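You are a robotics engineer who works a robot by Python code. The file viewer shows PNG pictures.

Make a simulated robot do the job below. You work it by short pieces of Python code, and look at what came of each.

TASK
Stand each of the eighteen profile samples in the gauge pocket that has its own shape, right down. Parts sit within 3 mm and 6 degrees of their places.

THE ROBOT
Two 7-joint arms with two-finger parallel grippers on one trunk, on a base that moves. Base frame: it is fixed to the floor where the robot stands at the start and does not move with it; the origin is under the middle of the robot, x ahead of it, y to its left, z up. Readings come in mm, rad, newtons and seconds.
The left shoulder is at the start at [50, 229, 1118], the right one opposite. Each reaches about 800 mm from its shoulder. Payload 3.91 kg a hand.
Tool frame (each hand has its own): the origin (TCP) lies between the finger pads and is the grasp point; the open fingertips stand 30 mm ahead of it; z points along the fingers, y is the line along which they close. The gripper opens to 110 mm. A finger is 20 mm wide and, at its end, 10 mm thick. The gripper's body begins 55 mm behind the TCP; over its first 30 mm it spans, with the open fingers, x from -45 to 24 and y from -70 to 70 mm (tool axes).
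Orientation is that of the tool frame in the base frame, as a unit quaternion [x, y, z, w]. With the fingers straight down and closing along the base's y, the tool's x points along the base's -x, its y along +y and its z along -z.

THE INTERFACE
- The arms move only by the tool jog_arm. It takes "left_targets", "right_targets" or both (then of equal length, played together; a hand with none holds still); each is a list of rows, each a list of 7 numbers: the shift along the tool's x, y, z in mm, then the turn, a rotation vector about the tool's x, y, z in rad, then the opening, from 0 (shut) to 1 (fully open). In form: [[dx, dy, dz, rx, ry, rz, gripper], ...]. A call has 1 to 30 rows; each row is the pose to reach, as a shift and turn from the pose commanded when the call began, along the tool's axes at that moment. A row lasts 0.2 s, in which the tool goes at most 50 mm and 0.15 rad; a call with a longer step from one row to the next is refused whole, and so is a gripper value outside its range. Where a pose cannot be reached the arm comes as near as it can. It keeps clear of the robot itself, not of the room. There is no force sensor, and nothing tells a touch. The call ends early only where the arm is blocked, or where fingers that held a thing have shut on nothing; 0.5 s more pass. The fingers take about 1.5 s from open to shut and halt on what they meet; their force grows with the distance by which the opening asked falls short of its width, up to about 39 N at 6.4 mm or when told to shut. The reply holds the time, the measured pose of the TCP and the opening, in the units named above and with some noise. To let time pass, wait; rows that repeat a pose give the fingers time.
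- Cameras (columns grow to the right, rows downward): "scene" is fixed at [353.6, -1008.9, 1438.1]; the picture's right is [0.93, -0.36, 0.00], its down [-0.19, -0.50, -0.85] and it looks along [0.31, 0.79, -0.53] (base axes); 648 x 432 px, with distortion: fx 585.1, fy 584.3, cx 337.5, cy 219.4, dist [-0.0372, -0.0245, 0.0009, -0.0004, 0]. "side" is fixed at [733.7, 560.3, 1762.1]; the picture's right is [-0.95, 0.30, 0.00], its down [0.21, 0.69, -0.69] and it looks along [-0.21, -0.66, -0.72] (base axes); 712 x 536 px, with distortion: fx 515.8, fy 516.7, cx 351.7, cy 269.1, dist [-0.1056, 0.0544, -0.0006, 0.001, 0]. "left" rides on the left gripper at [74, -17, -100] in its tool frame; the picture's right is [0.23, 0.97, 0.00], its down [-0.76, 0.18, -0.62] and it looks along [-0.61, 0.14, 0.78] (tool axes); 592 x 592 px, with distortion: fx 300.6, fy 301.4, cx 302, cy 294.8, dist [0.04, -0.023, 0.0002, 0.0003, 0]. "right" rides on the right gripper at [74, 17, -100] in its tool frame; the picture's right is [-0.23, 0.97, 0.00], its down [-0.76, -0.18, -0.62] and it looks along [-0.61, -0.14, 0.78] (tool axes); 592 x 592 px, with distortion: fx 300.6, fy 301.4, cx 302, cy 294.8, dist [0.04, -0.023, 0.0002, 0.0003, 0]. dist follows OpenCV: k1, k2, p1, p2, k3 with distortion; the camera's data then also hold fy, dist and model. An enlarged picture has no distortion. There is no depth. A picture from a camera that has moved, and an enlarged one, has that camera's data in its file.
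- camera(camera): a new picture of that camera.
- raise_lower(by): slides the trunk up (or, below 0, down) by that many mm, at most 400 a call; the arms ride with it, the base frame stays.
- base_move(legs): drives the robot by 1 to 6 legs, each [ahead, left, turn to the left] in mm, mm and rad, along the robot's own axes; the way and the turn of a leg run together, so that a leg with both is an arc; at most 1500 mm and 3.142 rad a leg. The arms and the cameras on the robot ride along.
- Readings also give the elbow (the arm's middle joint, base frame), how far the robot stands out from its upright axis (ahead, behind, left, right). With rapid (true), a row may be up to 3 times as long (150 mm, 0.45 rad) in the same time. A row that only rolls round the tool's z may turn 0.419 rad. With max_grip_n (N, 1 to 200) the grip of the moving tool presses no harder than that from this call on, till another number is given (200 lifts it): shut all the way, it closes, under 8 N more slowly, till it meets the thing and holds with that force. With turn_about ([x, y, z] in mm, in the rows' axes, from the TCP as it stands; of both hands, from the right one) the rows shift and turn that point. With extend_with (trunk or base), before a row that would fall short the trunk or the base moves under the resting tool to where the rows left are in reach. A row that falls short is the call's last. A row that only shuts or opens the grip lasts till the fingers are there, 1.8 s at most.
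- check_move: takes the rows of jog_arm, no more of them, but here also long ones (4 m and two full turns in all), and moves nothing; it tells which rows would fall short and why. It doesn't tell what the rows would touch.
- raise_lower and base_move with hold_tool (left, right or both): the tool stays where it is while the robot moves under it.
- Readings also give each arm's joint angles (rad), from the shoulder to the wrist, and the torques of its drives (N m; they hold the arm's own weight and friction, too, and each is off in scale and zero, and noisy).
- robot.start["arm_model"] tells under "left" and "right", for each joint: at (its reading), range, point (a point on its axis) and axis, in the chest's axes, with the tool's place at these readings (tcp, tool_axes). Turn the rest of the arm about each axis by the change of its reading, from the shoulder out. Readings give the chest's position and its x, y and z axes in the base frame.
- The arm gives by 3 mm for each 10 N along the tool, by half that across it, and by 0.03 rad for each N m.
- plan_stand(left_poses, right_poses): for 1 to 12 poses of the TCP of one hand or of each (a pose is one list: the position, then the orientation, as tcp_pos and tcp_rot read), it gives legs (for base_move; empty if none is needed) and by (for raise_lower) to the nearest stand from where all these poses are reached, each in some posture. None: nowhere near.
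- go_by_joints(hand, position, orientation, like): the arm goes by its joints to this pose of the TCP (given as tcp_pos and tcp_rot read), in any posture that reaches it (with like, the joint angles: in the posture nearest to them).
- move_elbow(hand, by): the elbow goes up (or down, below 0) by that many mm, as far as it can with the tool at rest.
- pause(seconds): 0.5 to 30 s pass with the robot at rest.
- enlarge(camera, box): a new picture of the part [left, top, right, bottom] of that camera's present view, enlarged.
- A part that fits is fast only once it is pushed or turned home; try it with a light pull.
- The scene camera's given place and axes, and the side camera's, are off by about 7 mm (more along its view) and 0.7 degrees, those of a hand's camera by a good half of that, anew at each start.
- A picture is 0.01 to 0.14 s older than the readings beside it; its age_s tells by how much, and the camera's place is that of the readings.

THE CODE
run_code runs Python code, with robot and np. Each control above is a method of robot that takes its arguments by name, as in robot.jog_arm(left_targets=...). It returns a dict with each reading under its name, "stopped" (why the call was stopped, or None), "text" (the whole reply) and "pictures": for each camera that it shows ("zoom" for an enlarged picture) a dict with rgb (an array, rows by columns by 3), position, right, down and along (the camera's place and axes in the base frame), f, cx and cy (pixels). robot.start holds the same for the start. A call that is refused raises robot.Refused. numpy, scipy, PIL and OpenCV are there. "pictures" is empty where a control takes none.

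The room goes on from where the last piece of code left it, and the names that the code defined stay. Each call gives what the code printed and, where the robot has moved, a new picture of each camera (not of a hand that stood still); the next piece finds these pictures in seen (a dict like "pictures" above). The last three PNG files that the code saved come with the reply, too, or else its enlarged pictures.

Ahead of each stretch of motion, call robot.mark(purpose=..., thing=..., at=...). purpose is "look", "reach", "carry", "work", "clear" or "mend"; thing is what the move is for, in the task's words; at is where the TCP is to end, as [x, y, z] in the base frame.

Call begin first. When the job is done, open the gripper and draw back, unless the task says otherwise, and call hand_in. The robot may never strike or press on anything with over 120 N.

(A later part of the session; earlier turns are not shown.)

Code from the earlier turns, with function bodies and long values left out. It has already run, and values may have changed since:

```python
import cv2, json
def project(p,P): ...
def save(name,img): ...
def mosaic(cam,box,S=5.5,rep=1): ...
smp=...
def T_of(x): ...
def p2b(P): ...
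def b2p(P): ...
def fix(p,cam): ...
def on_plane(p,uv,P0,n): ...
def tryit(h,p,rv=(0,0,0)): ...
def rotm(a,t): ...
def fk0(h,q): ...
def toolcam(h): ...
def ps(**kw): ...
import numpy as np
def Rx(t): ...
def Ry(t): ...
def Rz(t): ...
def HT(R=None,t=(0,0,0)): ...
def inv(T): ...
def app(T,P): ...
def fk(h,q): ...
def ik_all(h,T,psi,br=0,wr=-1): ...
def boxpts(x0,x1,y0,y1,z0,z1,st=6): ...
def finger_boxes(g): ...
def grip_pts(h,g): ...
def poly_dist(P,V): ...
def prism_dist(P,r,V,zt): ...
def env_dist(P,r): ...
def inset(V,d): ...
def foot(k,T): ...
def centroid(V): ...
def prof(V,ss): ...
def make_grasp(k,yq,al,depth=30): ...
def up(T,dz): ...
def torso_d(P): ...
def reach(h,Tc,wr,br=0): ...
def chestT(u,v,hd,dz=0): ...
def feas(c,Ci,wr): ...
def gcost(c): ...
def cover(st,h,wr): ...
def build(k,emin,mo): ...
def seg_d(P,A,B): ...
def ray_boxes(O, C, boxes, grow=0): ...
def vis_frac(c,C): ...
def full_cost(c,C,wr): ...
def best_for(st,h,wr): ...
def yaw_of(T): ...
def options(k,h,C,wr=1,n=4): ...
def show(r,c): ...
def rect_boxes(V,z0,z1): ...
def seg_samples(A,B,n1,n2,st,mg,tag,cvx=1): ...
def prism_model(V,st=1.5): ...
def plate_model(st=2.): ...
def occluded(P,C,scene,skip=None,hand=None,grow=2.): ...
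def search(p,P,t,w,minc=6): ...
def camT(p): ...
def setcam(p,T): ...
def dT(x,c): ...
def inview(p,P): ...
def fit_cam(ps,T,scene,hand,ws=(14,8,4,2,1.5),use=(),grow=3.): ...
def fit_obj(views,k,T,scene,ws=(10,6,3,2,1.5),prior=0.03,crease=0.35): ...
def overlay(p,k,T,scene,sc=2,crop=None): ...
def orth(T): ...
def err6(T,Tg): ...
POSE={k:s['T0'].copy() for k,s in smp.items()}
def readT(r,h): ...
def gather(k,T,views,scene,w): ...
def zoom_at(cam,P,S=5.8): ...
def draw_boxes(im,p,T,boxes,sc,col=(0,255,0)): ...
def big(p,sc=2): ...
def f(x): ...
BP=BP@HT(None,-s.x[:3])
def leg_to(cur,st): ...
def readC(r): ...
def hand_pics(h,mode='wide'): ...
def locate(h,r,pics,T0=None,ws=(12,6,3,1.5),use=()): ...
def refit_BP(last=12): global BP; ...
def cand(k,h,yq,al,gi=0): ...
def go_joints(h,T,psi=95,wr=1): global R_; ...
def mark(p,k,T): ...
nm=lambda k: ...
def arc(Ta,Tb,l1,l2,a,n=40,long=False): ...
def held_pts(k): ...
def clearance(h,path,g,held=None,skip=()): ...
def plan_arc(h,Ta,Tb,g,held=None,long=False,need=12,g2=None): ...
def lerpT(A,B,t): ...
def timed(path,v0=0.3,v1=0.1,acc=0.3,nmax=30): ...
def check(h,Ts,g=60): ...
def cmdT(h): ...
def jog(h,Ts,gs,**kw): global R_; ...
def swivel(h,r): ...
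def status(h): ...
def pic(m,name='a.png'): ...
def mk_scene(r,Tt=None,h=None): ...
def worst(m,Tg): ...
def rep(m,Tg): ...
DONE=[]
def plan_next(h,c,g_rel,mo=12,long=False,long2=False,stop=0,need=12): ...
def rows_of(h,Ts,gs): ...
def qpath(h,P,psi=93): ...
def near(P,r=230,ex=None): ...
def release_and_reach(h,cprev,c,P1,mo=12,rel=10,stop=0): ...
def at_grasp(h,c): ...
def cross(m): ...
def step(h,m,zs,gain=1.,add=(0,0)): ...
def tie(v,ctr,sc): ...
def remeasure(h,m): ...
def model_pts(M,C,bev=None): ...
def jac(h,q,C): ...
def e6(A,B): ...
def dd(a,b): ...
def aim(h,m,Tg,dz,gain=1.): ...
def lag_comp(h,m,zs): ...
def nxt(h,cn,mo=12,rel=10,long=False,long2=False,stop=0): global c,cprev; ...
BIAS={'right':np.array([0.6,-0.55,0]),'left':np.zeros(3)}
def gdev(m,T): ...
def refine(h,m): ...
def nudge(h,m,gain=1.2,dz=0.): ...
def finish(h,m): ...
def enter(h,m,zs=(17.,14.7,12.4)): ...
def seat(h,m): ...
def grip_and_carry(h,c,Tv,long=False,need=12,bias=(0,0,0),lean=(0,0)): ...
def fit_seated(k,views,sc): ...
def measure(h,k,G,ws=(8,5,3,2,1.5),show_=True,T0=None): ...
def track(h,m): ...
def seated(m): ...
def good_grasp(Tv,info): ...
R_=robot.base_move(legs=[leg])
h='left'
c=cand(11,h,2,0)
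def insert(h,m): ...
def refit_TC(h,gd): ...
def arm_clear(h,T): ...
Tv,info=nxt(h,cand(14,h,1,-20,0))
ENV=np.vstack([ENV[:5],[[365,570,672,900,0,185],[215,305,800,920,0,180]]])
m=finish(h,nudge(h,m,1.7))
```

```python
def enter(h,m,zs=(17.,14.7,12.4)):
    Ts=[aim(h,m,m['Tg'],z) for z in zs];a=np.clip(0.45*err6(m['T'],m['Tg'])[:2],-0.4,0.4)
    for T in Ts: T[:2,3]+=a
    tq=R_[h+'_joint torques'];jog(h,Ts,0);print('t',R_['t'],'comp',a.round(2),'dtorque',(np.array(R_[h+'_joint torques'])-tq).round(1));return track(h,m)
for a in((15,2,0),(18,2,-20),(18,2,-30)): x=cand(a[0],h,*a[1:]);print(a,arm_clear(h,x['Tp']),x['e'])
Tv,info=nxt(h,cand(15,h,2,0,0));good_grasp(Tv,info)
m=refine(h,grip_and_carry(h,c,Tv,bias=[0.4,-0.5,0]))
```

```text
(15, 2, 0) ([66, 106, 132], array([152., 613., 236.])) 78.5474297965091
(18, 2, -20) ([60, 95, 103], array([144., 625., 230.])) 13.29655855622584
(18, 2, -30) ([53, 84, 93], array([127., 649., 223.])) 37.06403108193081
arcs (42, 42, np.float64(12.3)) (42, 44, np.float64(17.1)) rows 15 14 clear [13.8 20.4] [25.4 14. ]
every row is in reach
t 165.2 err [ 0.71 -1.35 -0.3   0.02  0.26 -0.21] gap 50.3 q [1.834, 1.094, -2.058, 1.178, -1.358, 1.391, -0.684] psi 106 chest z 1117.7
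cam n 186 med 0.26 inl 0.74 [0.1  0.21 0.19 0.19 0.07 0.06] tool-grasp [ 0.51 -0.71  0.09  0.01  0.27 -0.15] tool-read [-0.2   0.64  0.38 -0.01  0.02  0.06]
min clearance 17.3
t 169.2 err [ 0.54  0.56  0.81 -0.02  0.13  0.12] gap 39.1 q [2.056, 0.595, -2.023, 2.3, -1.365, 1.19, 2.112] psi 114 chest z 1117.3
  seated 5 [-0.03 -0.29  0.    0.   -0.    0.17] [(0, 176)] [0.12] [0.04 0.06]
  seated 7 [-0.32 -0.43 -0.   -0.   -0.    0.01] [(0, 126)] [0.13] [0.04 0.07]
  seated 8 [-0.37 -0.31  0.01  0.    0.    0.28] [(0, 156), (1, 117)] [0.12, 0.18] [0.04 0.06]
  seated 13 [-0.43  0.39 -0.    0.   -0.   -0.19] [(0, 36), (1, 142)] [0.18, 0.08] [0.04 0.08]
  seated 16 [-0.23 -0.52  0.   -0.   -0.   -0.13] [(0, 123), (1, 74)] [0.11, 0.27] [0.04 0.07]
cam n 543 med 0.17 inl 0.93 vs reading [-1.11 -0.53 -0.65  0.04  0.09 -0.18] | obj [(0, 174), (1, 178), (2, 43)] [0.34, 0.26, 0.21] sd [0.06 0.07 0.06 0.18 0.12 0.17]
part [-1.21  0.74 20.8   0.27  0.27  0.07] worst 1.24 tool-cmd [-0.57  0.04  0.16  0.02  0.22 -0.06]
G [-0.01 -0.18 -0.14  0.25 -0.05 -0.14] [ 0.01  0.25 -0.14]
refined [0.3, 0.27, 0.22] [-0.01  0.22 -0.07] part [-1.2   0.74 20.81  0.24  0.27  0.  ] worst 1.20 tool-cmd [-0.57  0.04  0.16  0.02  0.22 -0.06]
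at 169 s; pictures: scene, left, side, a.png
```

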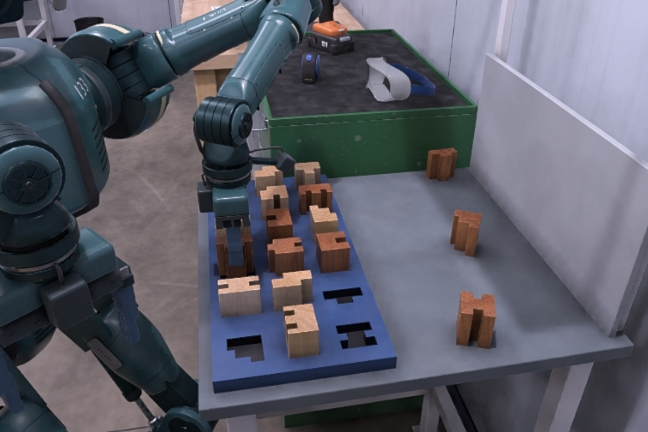

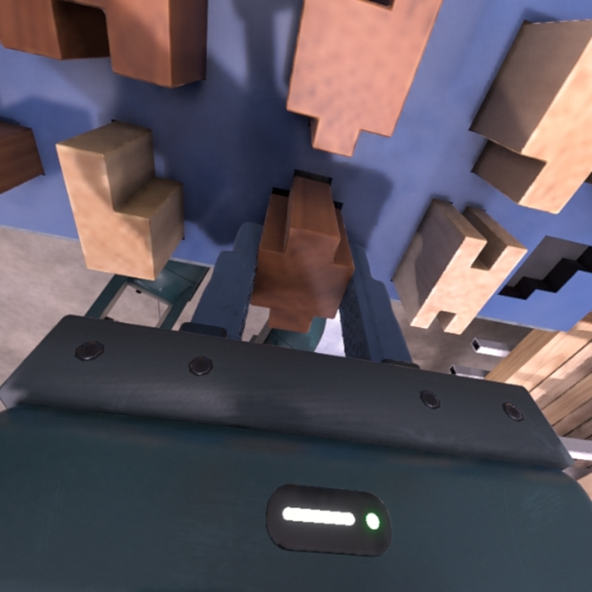

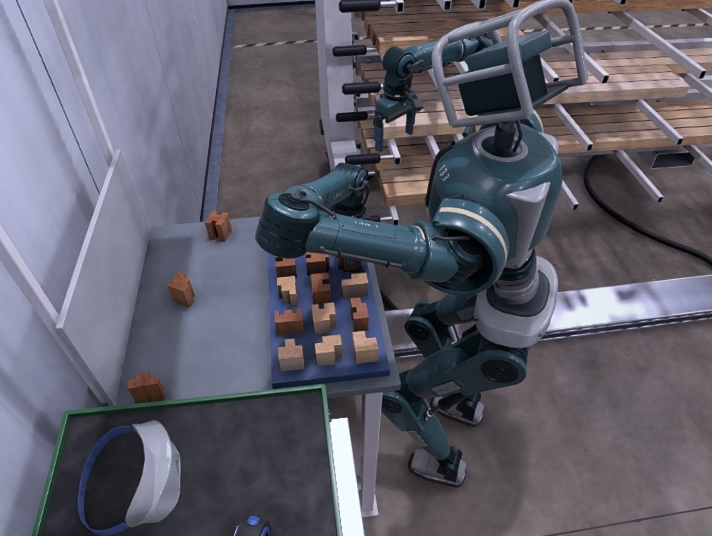

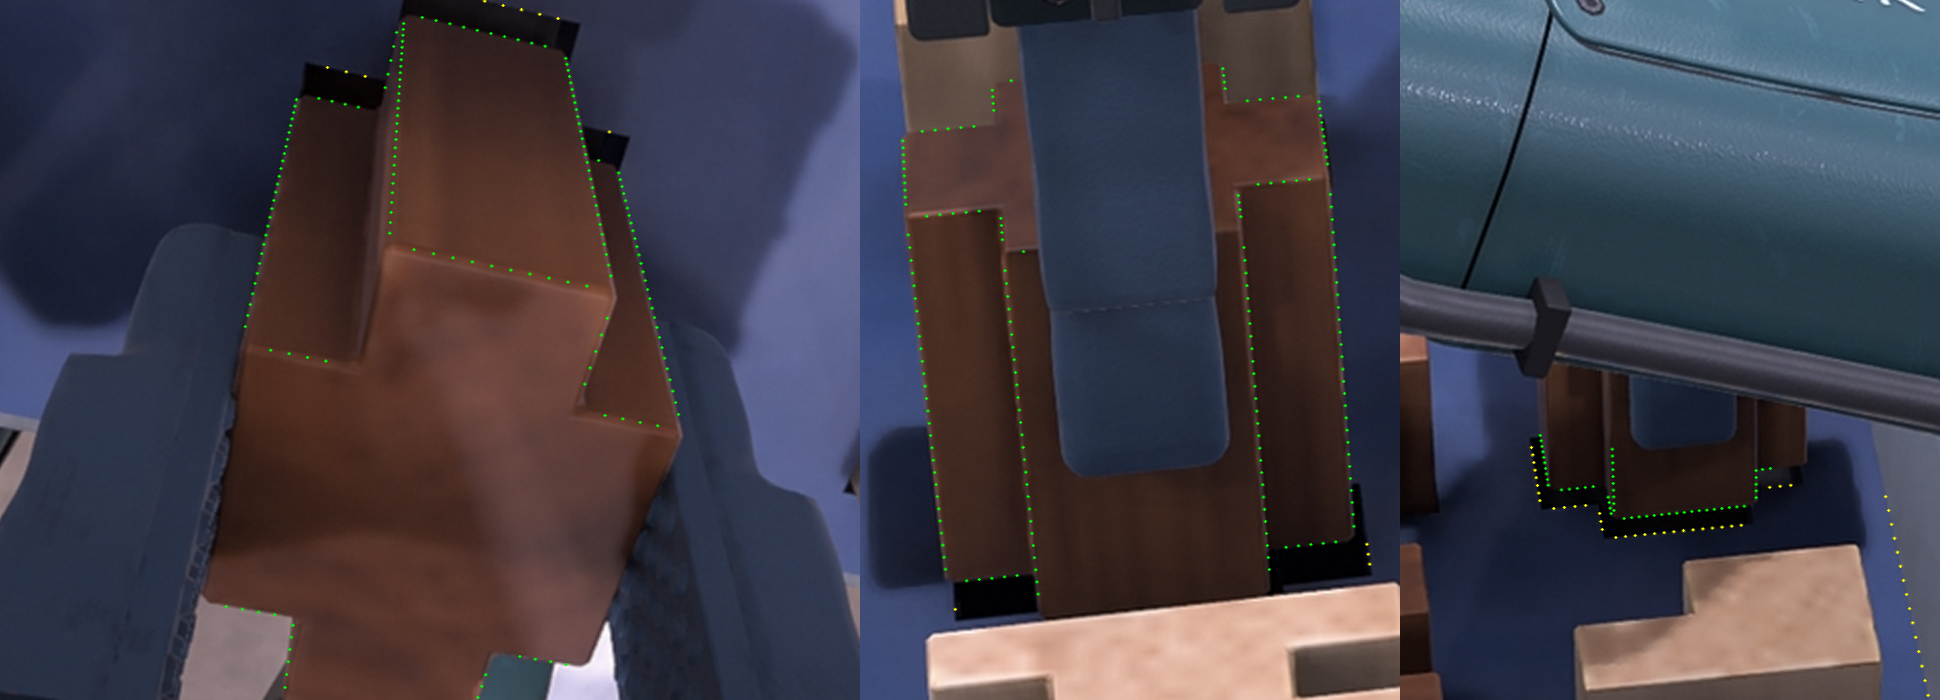

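```python
m=insert(h,m);seated(m)
BIAS[h]=np.array([0.2,-0.3,0])
Tv,info=nxt(h,cand(18,h,2,-30,0));good_grasp(Tv,info)
m=refine(h,grip_and_carry(h,c,Tv,bias=BIAS[h]))
```

```text
t 170.2 comp [-0.4   0.33] dtorque [-0.4 -0.5 -0.1  0.1 -0.  -0.1  0. ]
cam n 500 med 0.18 inl 0.91 part [-0.02 -0.22 12.9   0.27  0.27 -0.04] worst 0.24 tool-cmd [-0.19 -0.56  0.67  0.06  0.22 -0.11]
t 170.9 [8.82, -0.37, 2.42, -0.73, -0.11, -0.41, -0.03]
cam n 443 med 0.19 inl 0.90 part [-0.14 -0.28  0.18  0.26  0.23 -0.03] worst 0.29 tool-cmd [-0.36 -0.68  1.75  0.04  0.19 -0.1 ]
SEATED
arcs (42, 48, np.float64(12.1)) (30, 38, np.float64(15.8)) rows 16 15 clear [13.4 30. ] [30. 12.]
every row is in reach
t 175.1 err [ 0.66 -1.22 -0.48 -0.23  0.03  0.06] gap 44.0 q [1.852, 1.234, -2.107, 1.323, -1.801, 0.944, 0.838] psi 106 chest z 1118.1
cam n 125 med 0.17 inl 0.87 [0.43 0.43 0.17 0.34 0.33 0.09] tool-grasp [ 0.85 -0.58  0.11 -0.23  0.13  0.24] tool-read [ 0.19  0.64  0.59 -0.    0.1   0.18]
min clearance 15.7
t 179.4 err [-0.73  0.27 -0.98  0.2   0.09  0.19] gap 31.1 q [1.883, 0.41, -1.976, 1.909, -1.864, 1.449, 2.061] psi 113 chest z 1117.7
cam n 181 med 0.06 inl 1.00 vs reading [ 0.01 -0.65  1.54  0.05  0.1  -0.13] | obj [(0, 48), (1, 191)] [0.16, 0.33] sd [0.08 0.27 0.11 0.48 0.16 0.21]
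part [-0.38  0.38 20.66  0.32  0.16  0.47] worst 0.62 tool-cmd [-0.72 -0.39  0.56  0.25  0.19  0.06]
G [ 0.45 -0.21  0.69  0.27  0.03 -0.32] [-0.15  0.27 -0.32]
refined [0.24, 0.25] [-0.17  0.21 -0.17] part [-0.42  0.42 20.68  0.35  0.21  0.31] worst 0.58 tool-cmd [-0.72 -0.39  0.56  0.25  0.19  0.06]
at 179 s; pictures: scene, left, side, a.png
```

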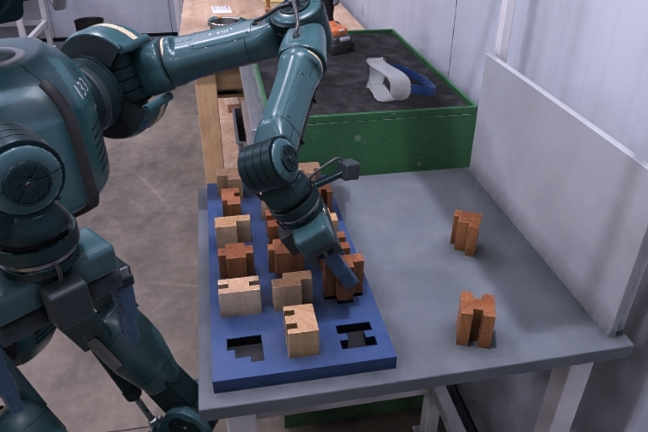

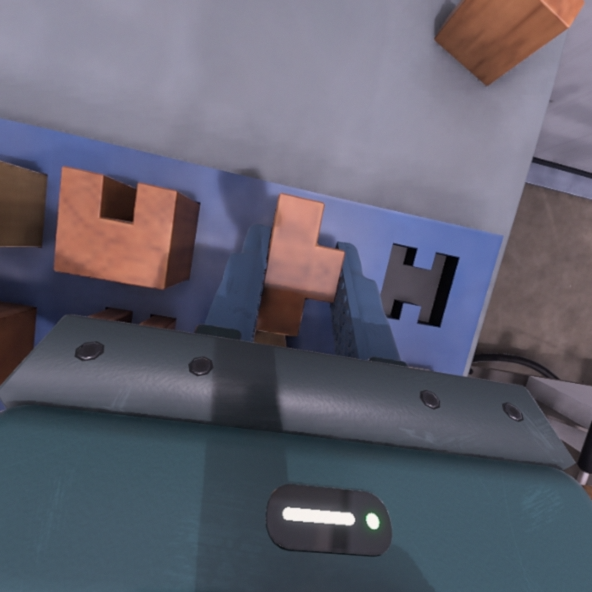

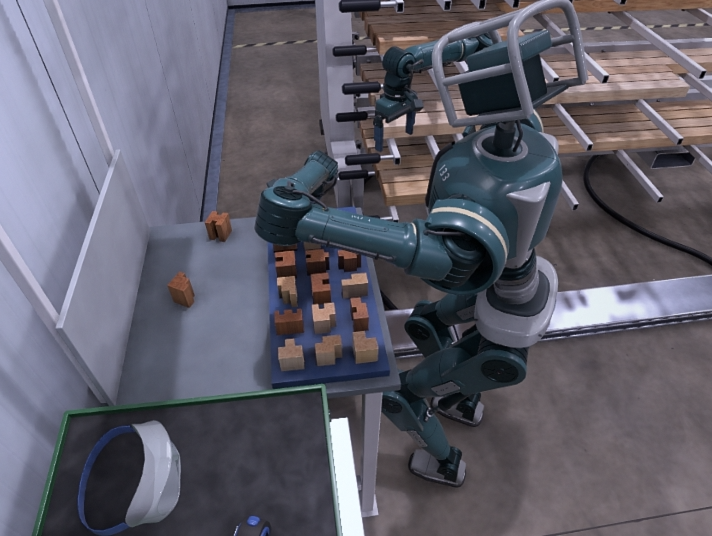

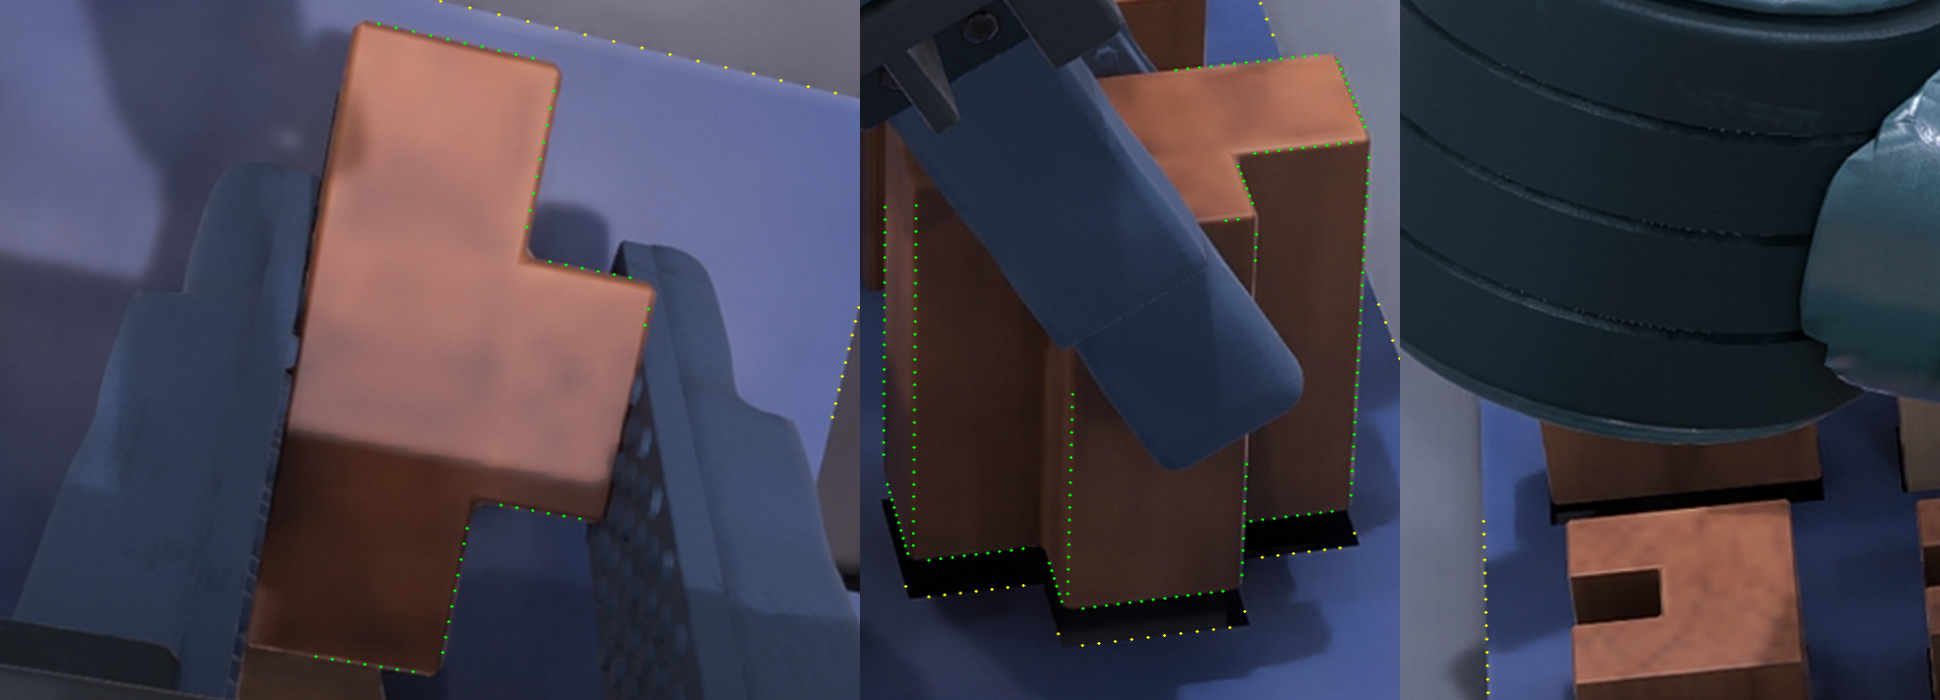

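```python
print(m['io']['sd'].round(2));m=finish(h,enter(h,m));seated(m)
Tv,info=nxt(h,cand(2,h,3,-30,1));good_grasp(Tv,info)
m=refine(h,grip_and_carry(h,c,Tv,bias=[0,-0.3,0]))
```

```text
[0.07 0.15 0.08 0.26 0.15 0.19]
t 180.3 comp [-0.19  0.19] dtorque [ 0.2  0.6  0.  -0.1 -0.   0.1 -0. ]
cam n 172 med 0.06 inl 1.00 part [ 0.49  0.03 11.92  0.44  0.22 -0.16] worst 0.53 tool-cmd [-0.04 -0.61  0.08  0.34  0.2  -0.1 ]
t 181.2 [11.44, 1.74, 3.16, -0.69, -0.25, 0.17, -0.04]
cam n 169 med 0.05 inl 1.00 part [ 0.48  0.58 -0.15  0.28  0.19 -0.16] worst 0.67 tool-cmd [ 0.12  0.11  0.83  0.19  0.18 -0.17]
SEATED
arcs (48, 48, np.float64(17.2)) (30, 20, np.float64(23.8)) rows 10 13 clear [12.5 30. ] [30. 12.]
every row is in reach
t 184.1 err [-1.56  0.74 -0.18  0.19  0.03  0.08] gap 60.3 q [1.66, 0.25, -1.918, 1.045, -1.801, 1.052, 1.096] psi 109 chest z 1117.7
cam n 121 med 0.18 inl 0.87 [0.24 0.31 0.14 0.23 0.18 0.11] tool-grasp [-1.07 -0.29  1.05  0.13 -0.33  0.15] tool-read [ 0.49 -1.04  1.23 -0.06 -0.36  0.07]
min clearance 19.5
t 188.3 err [ 0.26  0.    0.47  0.05  0.09 -0.07] gap 47.8 q [1.681, 0.56, -1.775, 1.669, -1.529, 0.89, 0.077] psi 100 chest z 1118.0
  seated 7 [-0.41 -0.48 -0.   -0.   -0.   -0.02] [(0, 122), (1, 31)] [0.13, 0.05] [0.05 0.06]
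  seated 14 [-0.63 -0.51 -0.   -0.   -0.    0.1 ] [(0, 230), (1, 114)] [0.19, 0.08] [0.03 0.05]
  seated 18 [ 0.52  0.31 -0.    0.    0.   -0.01] [(0, 92)] [0.22] [0.04 0.09]
cam n 200 med 0.09 inl 0.94 vs reading [-0.87 -1.2  -0.62  0.24 -0.08  0.  ] | obj [(0, 111), (1, 199)] [0.17, 0.46] sd [0.07 0.11 0.05 0.21 0.16 0.17]
part [-0.53 -1.12 21.77 -0.51  0.01 -0.17] worst 1.20 tool-cmd [-0.61 -1.2  -0.15  0.29  0.01 -0.07]
G [ 1.17 -0.08 -0.97 -0.06  0.8   0.09] [-0.07 -0.06  0.09]
refined [0.16, 0.53] [-0.06  0.01  0.1 ] part [-0.5  -1.08 21.76 -0.46 -0.05 -0.15] worst 1.14 tool-cmd [-0.61 -1.2  -0.15  0.29  0.01 -0.07]
at 188 s; pictures: scene, left, side, a.png
```

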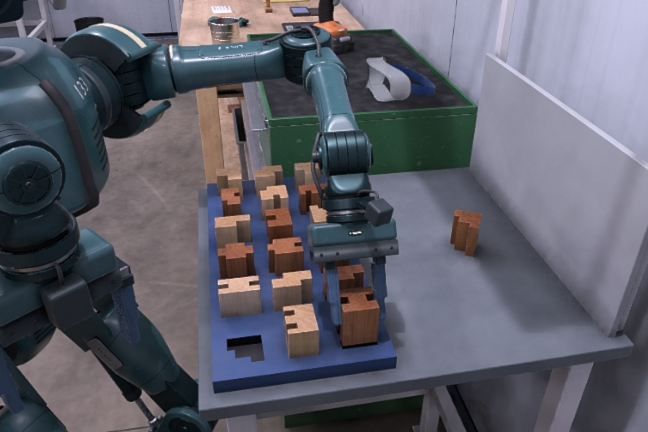

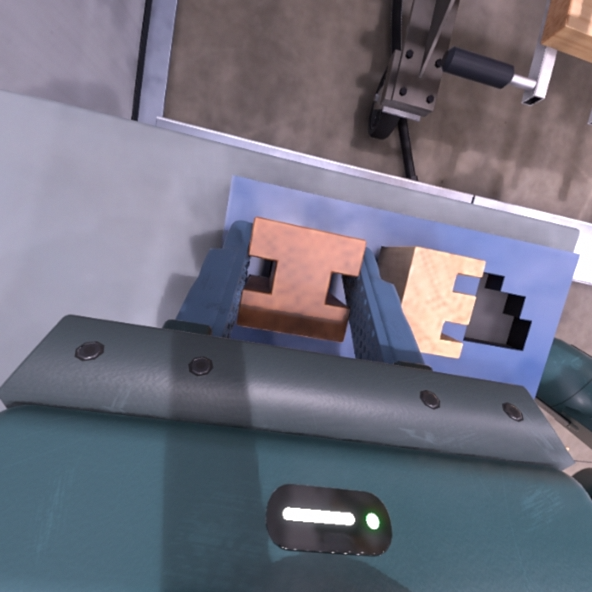

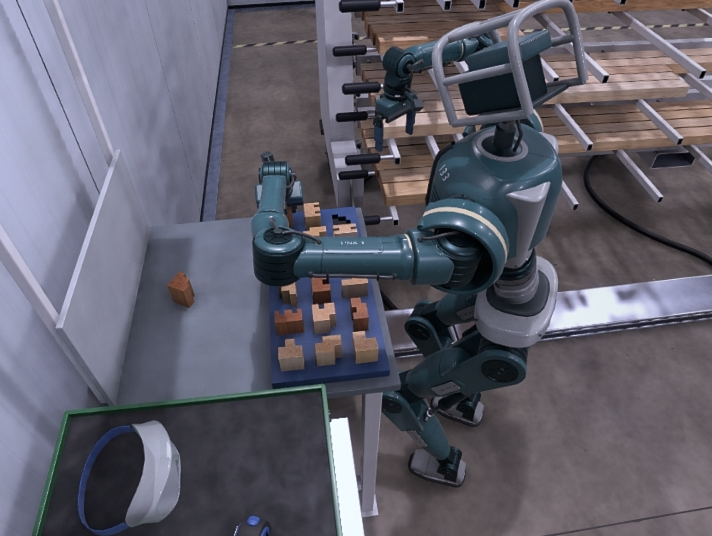

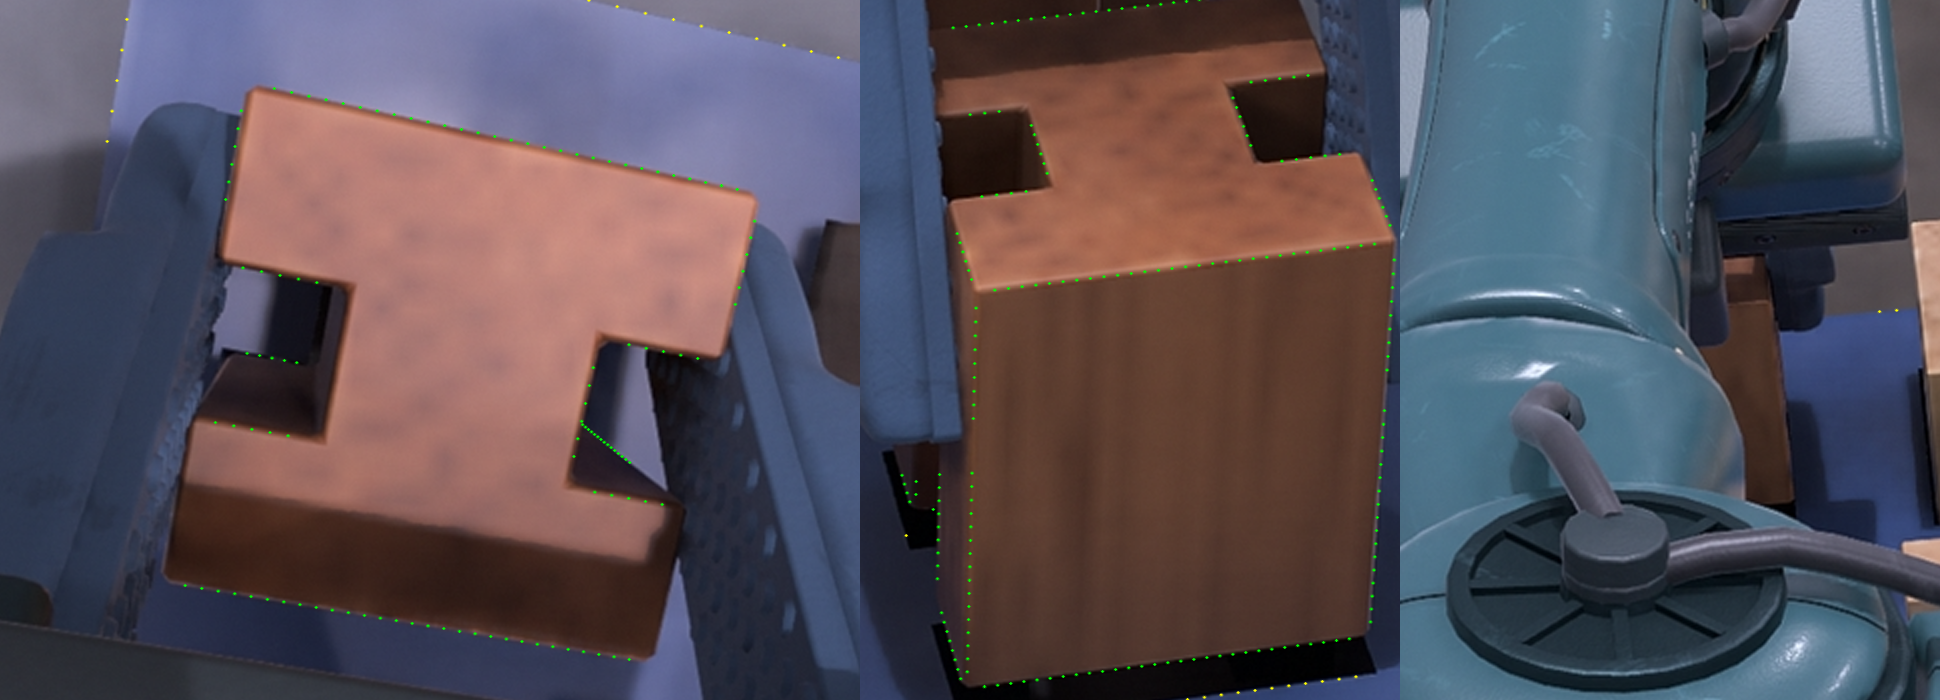

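```python
cross(m)
m=insert(h,m);seated(m)
Tv,info=nxt(h,cand(9,h,1,0,0));good_grasp(Tv,info)
m=refine(h,grip_and_carry(h,c,Tv,bias=[-0.3,-0.8,0]))
```

```text
[0] [-0.07 -1.25 21.81 -0.63 -0.49 -0.13] [0.15] [0.47 0.23 0.16 0.41 0.84 0.19]
[1, 2] [-0.82 -2.22 22.59 -0.68  0.01 -0.26] [0.32] [0.25 1.   0.81 0.3  0.23 0.47]
[0, 1] [-0.53 -1.12 21.77 -0.5   0.01 -0.17] [0.17, 0.46] [0.07 0.11 0.05 0.21 0.16 0.17]
[0, 2] [-0.07 -1.25 21.81 -0.63 -0.49 -0.13] [0.15] [0.47 0.23 0.16 0.41 0.84 0.19]
t 189.1 comp [-0.23 -0.4 ] dtorque [-0.6 -0.5  0.1 -0.6 -0.  -0.1 -0.1]
cam n 184 med 0.08 inl 0.97 part [ 0.82  0.03 13.23 -0.45  0.03 -0.1 ] worst 0.86 tool-cmd [ 0.52 -0.78  0.68  0.3   0.09 -0.02]
t 190.1 [11.77, 1.74, 3.64, 0.34, 0.08, -0.2, -0.03]
cam n 165 med 0.09 inl 0.99 part [ 0.53  0.15  0.38 -0.58 -0.19 -0.1 ] worst 0.57 tool-cmd [ 0.33 -0.5   1.96  0.16 -0.14 -0.01]
SEATED
arcs (48, 42, np.float64(13.4)) (42, 38, np.float64(13.8)) rows 12 14 clear [11.1 30. ] [30.  12.8]
every row is in reach
t 193.5 err [ 0.04  0.89 -1.1   0.22 -0.12 -0.08] gap 58.6 q [1.609, 0.524, -1.789, 0.66, -1.395, 1.477, -1.438] psi 101 chest z 1117.6
cam n 194 med 0.17 inl 0.88 [0.22 0.3  0.21 0.25 0.17 0.09] tool-grasp [-0.34 -0.68  0.05  0.08  0.05 -0.06] tool-read [-0.38 -1.58  1.15 -0.15  0.17  0.02]
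min clearance 13.8
t 197.9 err [-0.14 -0.06  0.55  0.21 -0.06  0.22] gap 45.2 q [1.836, 0.171, -1.824, 1.731, -1.339, 1.333, 0.471] psi 109 chest z 1117.5
  seated 5 [ 0.07 -0.3   0.   -0.   -0.    0.18] [(1, 22)] [0.06] [0.09 0.48]
  seated 7 [-0.41 -0.51 -0.   -0.   -0.    0.13] [(0, 104), (1, 96)] [0.2, 0.2] [0.04 0.07]
  seated 14 [-0.61 -0.48 -0.   -0.   -0.    0.09] [(0, 211)] [0.18] [0.03 0.06]
cam n 274 med 0.12 inl 0.99 vs reading [-0.06 -0.51 -0.13  0.02 -0.01 -0.1 ] | obj [(0, 185), (1, 134)] [0.24, 0.36] sd [0.06 0.08 0.12 0.25 0.11 0.19]
part [ 0.35  0.61 21.61  0.18 -0.18 -0.15] worst 0.67 tool-cmd [-0.2  -0.57  0.41  0.23 -0.07  0.12]
G [-0.14 -0.15 -0.74  0.11  0.05  0.27] [-0.12  0.11  0.27]
refined [0.18, 0.33] [-0.07  0.09  0.17] part [ 0.3   0.59 21.6   0.13 -0.16 -0.05] worst 0.61 tool-cmd [-0.2  -0.57  0.41  0.23 -0.07  0.12]
at 198 s; pictures: scene, left, side, a.png
```

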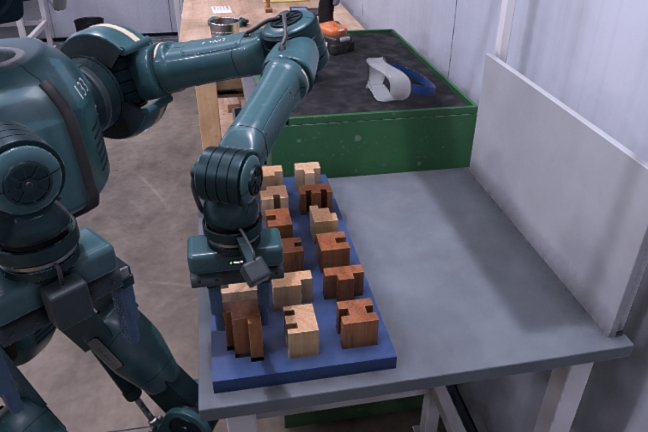

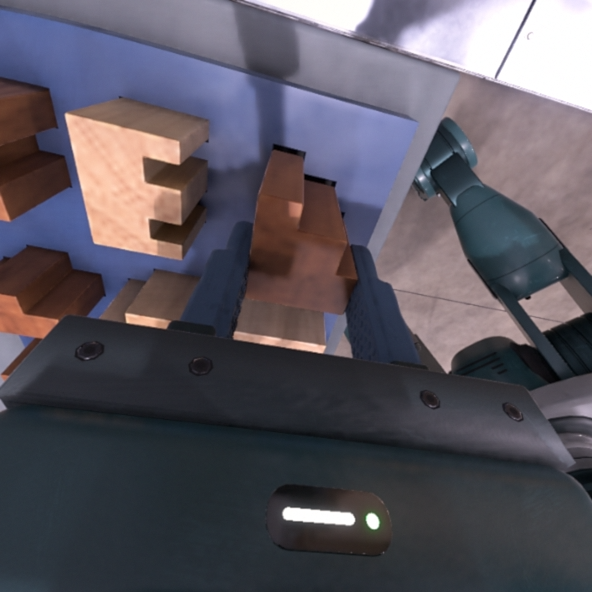

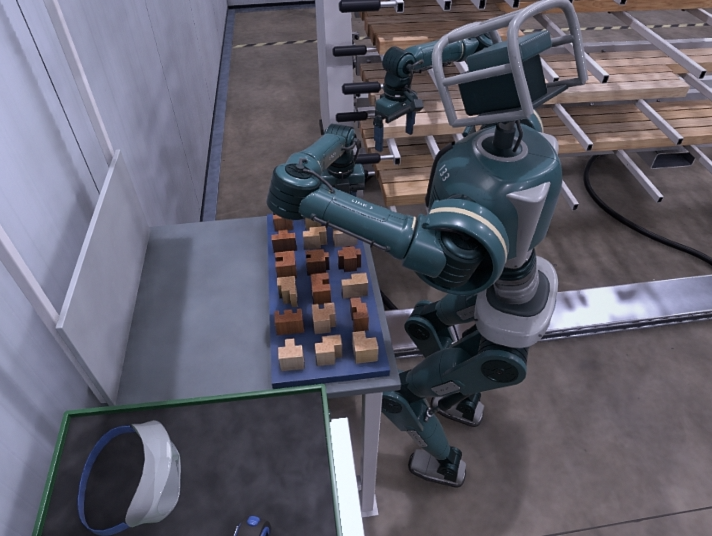

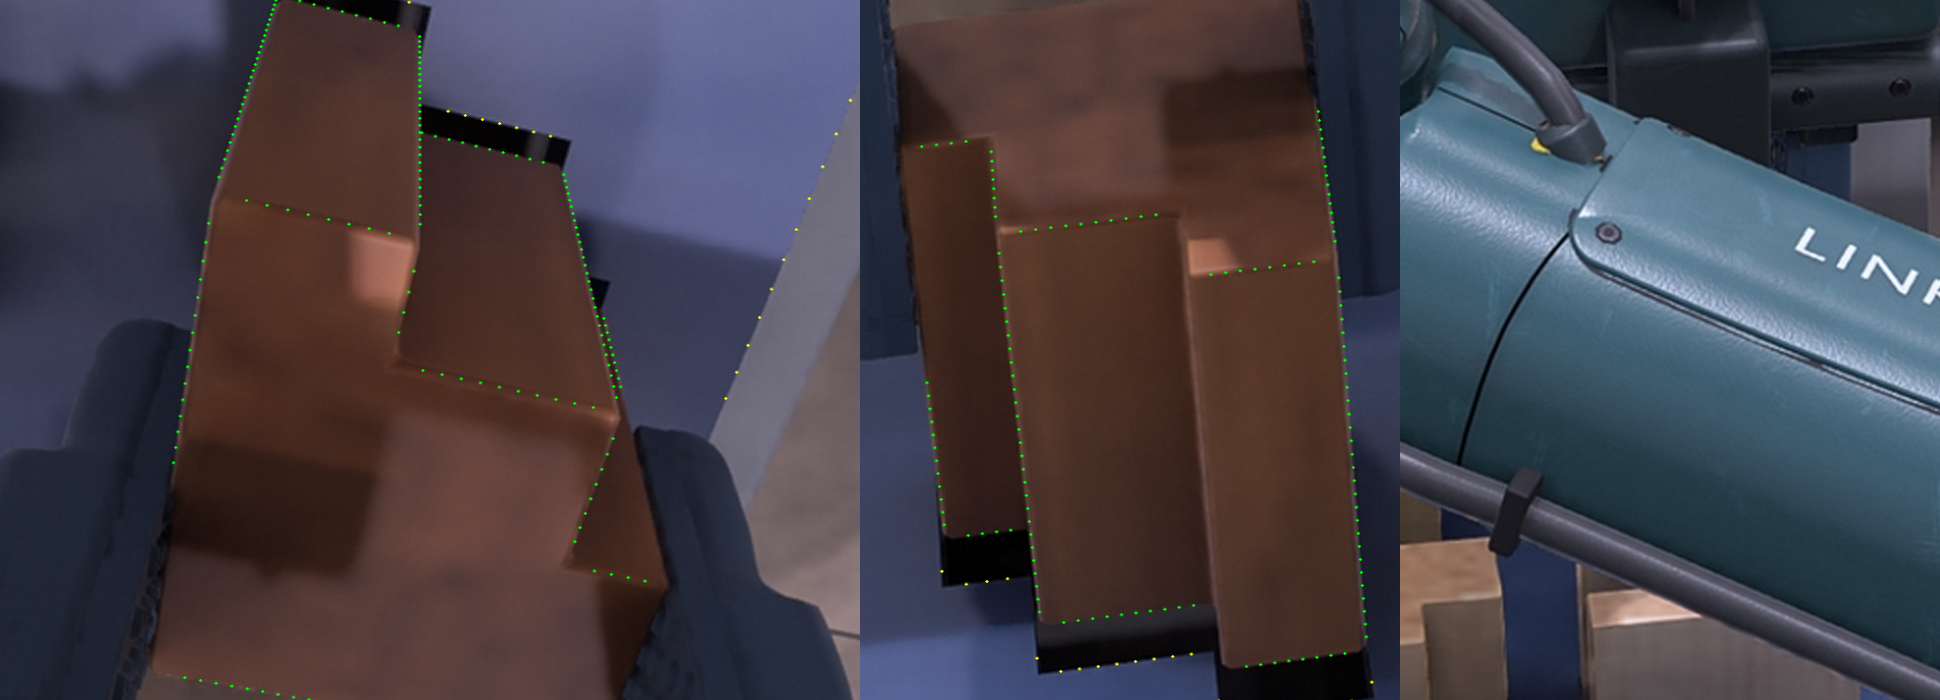

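```python
m=insert(h,m);seated(m);DONE.append(9)
T0=cmdT(h);P=[T0,up(T0,25)];A=T0[:3,3]+[0,0,50];B=np.array([110,230,230.]);Cc=A+[0,0,110]
for t in np.linspace(0,1,12): P.append(HT(T0[:3,:3],(1-t)**2*A+2*t*(1-t)*Cc+t*t*B))
Ts=timed(P);t=check(h,Ts);print(t,len(Ts));assert t.startswith('every')
g=c['w']+10;mark('clear',nm(9),Ts[-1]);jog(h,[cmdT(h)],g)
jog(h,Ts,[g]+[110 if T[2,3]>T0[2,3]+45 else g for T in Ts[:-1]]);status(h)
fS,_=mosaic('scene',[200,150,405,385],5.5);fD,_=mosaic('side',[262,198,400,392],5.5);fS=fix(fS,'scene');fD=fix(fD,'side')
sc=mk_scene(R_);pics=hand_pics(h);Tc,Tv,ic=locate(h,R_,pics,use=list(POSE));print(ic['med'],ic['inl'])
for k in smp:
    Tg=min(smp[k]['Tg'],key=lambda T:abs(err6(POSE[k],T)[5]))
    T,io=fit_obj([fS,fD]+[setcam(p,Tc) for p in pics],k,Tg,sc,ws=(6,4,2,1.5));print(k,err6(T,Tg).round(2),io['n'],io['med'],'sd z %.2f'%io['sd'][2])
save('a.png',cv2.resize(fS['rgb'],None,fx=0.8,fy=0.8,interpolation=cv2.INTER_AREA))
```

```text
t 198.9 comp [0.13 0.26] dtorque [-0.3 -0.4 -0.1  0.4 -0.  -0.1  0. ]
cam n 233 med 0.14 inl 1.00 part [ 0.22 -0.55 12.88  0.14 -0.13 -0.04] worst 0.57 tool-cmd [-0.09 -1.4   0.9   0.24 -0.04  0.14]
t 199.8 [10.97, 2.01, 3.45, -1.07, 0.01, -0.34, -0.11]
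cam n 221 med 0.14 inl 0.99 part [ 0.67  0.2   0.18  0.09 -0.16 -0.07] worst 0.71 tool-cmd [ 0.43 -0.82  1.97  0.19 -0.07  0.1 ]
SEATED
every row is in reach 9
t 202.7 err [-0.91 -0.51  1.5  -0.28 -0.1   0.22] gap 109.8 q [2.124, 0.756, -1.616, 1.997, -1.066, 1.702, 0.234] psi 99 chest z 1117.6
0.23500683728413443 0.8169665809768637
1 [ 0.33 -0.42 -0.    0.13 -0.21  0.01] [(0, 176), (1, 98), (2, 94)] [0.22, 0.24, 0.21] sd z 0.08
2 [ 0.51  1.97 -1.21 -0.    0.09  0.01] [(0, 222)] [0.13] sd z 0.57
3 [ 0.12  0.49  0.04 -0.02 -0.13  0.34] [(0, 236), (1, 116), (2, 225)] [0.29, 0.19, 0.25] sd z 0.06
4 [0.42 0.31 0.03 0.07 0.02 0.25] [(0, 135), (1, 123), (2, 145), (3, 69)] [0.17, 0.12, 0.19, 0.17] sd z 0.05
5 [ 0.02 -0.48  0.03 -0.18 -0.11  0.14] [(0, 175), (3, 159)] [0.21, 0.21] sd z 0.04
6 [ 0.37  0.13 -0.02  0.26 -0.26 -0.42] [(0, 153), (1, 89), (2, 145)] [0.16, 0.27, 0.18] sd z 0.11
7 [-0.38 -3.49  0.89 -2.64 -0.29  0.1 ] [(0, 126), (2, 47), (3, 82)] [0.48, 0.25, 0.25] sd z 0.09
8 [-0.48 -0.22  0.05  0.1   0.16  0.01] [(0, 135), (1, 86), (2, 181), (3, 127)] [0.24, 0.09, 0.21, 0.22] sd z 0.07
9 [ 0.45  0.    0.06 -0.22  0.2   0.09] [(0, 151), (1, 95)] [0.25, 0.16] sd z 0.06
10 [-0.5  -0.49  0.    0.12  0.07  0.03] [(0, 108), (1, 123), (2, 47), (3, 15)] [0.08, 0.15, 0.25, 0.26] sd z 0.05
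11 [-0.48 -0.52  0.01 -0.05 -0.11  0.25] [(0, 187), (2, 204)] [0.18, 0.19] sd z 0.07
12 [ 0.46  0.51  0.02 -0.06  0.1   0.13] [(0, 155), (1, 141), (2, 18), (3, 18)] [0.18, 0.13, 0.14, 0.19] sd z 0.07
13 [-0.5   0.53  0.09  0.05  0.04 -0.05] [(0, 157), (1, 108), (2, 61), (3, 186)] [0.22, 0.13, 0.11, 0.14] sd z 0.07
14 [-0.52  0.49 -0.74  0.07 -0.06  0.09] [(0, 210)] [0.12] sd z 0.77
15 [-0.18 -0.51  0.17  0.04 -0.   -0.05] [(0, 157), (3, 203)] [0.26, 0.24] sd z 0.08
16 [-0.08 -0.62  0.06 -0.06 -0.08 -0.08] [(0, 122), (2, 193), (3, 176)] [0.11, 0.24, 0.21] sd z 0.07
17 [ 0.25 -0.52  0.03  0.05 -0.04  0.01] [(0, 138), (1, 206), (2, 139), (3, 222)] [0.32, 0.18, 0.16, 0.17] sd z 0.06
18 [ 0.44  0.2   0.05 -0.15 -0.19 -0.59] [(0, 196), (2, 34)] [0.27, 0.13] sd z 0.10
at 203 s; pictures: scene, left, side, a.png
```

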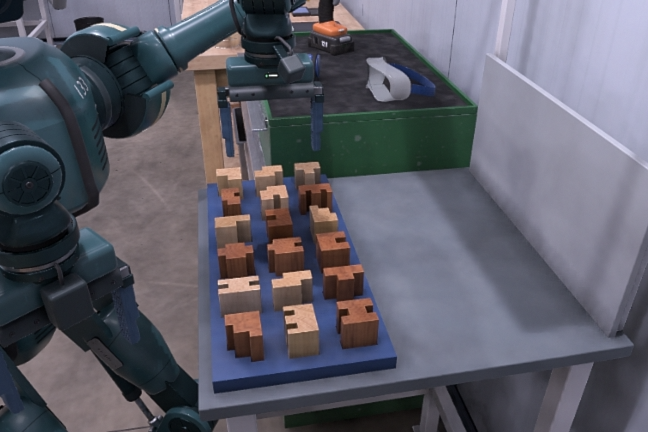

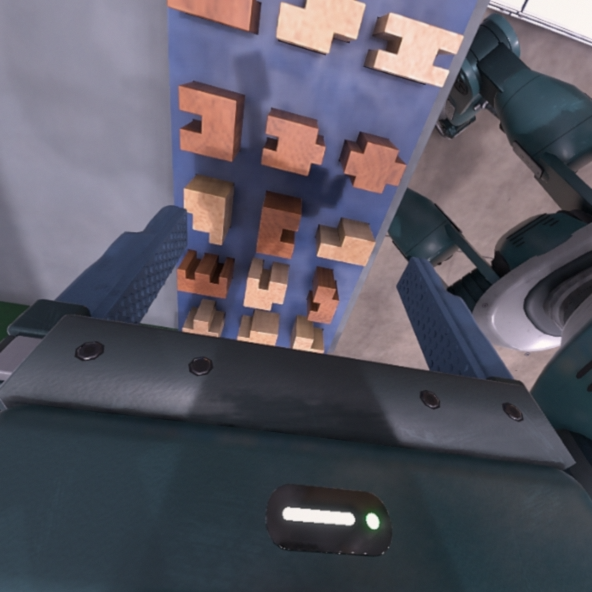

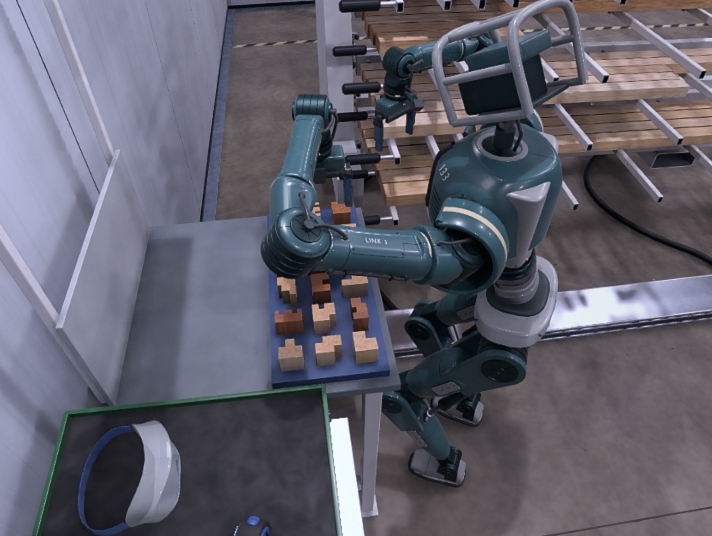

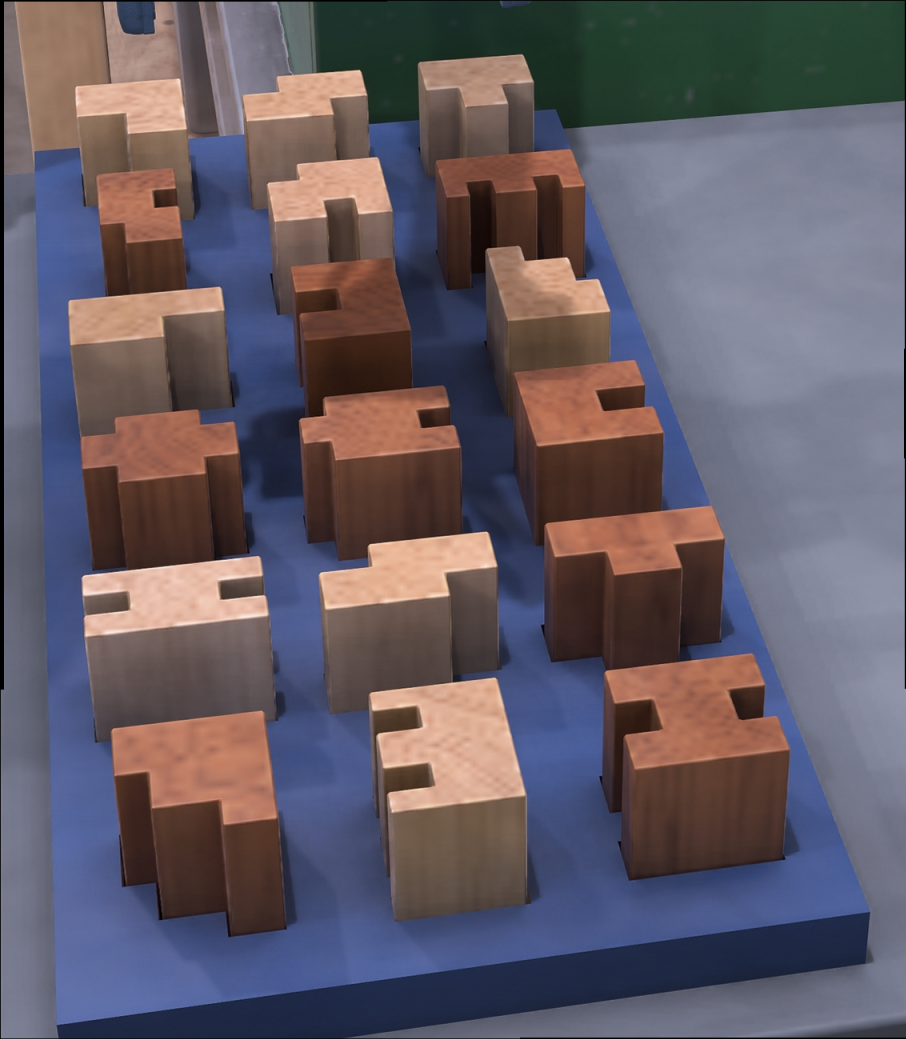

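```python
ims=[]
for k in(7,2,14):
    Tg=min(smp[k]['Tg'],key=lambda T:abs(err6(POSE[k],T)[5]))
    ex=None if k==7 else (lambda T:err6(T,Tg)[:2]/0.3)
    T,io=fit_obj([fS,fD]+[setcam(p,Tc) for p in pics],k,POSE[k],sc,ws=(2,1.5),extra=ex);print(k,err6(T,Tg).round(2),io['n'],io['med'],io['sd'].round(2))
    o=overlay(fS,k,Tg,sc,1.6);u=(project(fS,Tg[:3,3]+[0,0,38])*1.6).astype(int);ims.append(o[u[1]-270:u[1]+270,u[0]-230:u[0]+230])
save('a.png',np.hstack(ims))
```

```text
7 [-0.48 -0.64  0.03 -0.2   0.04  0.18] [(0, 147), (2, 23), (3, 58)] [0.16, 0.7, 0.39] [0.11 0.2  0.07 0.38 0.22 0.22]
2 [ 0.15  0.1   0.29 -0.2   0.01 -0.09] [(0, 228)] [0.18] [0.09 0.23 0.21 0.25 0.18 0.16]
14 [-0.45  0.03 -0.36  0.01 -0.19  0.09] [(0, 207)] [0.2] [0.08 0.23 0.21 0.22 0.18 0.13]
at 203 s; pictures: a.png
```

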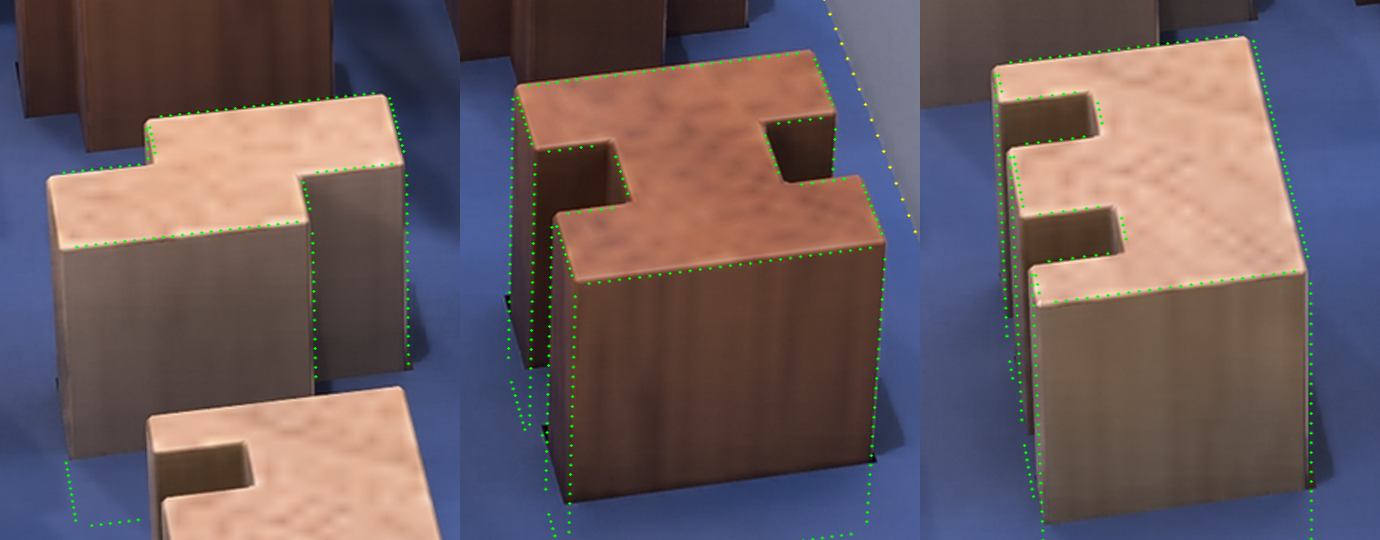

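Request:
hand_in()

```text
Handed in.
```

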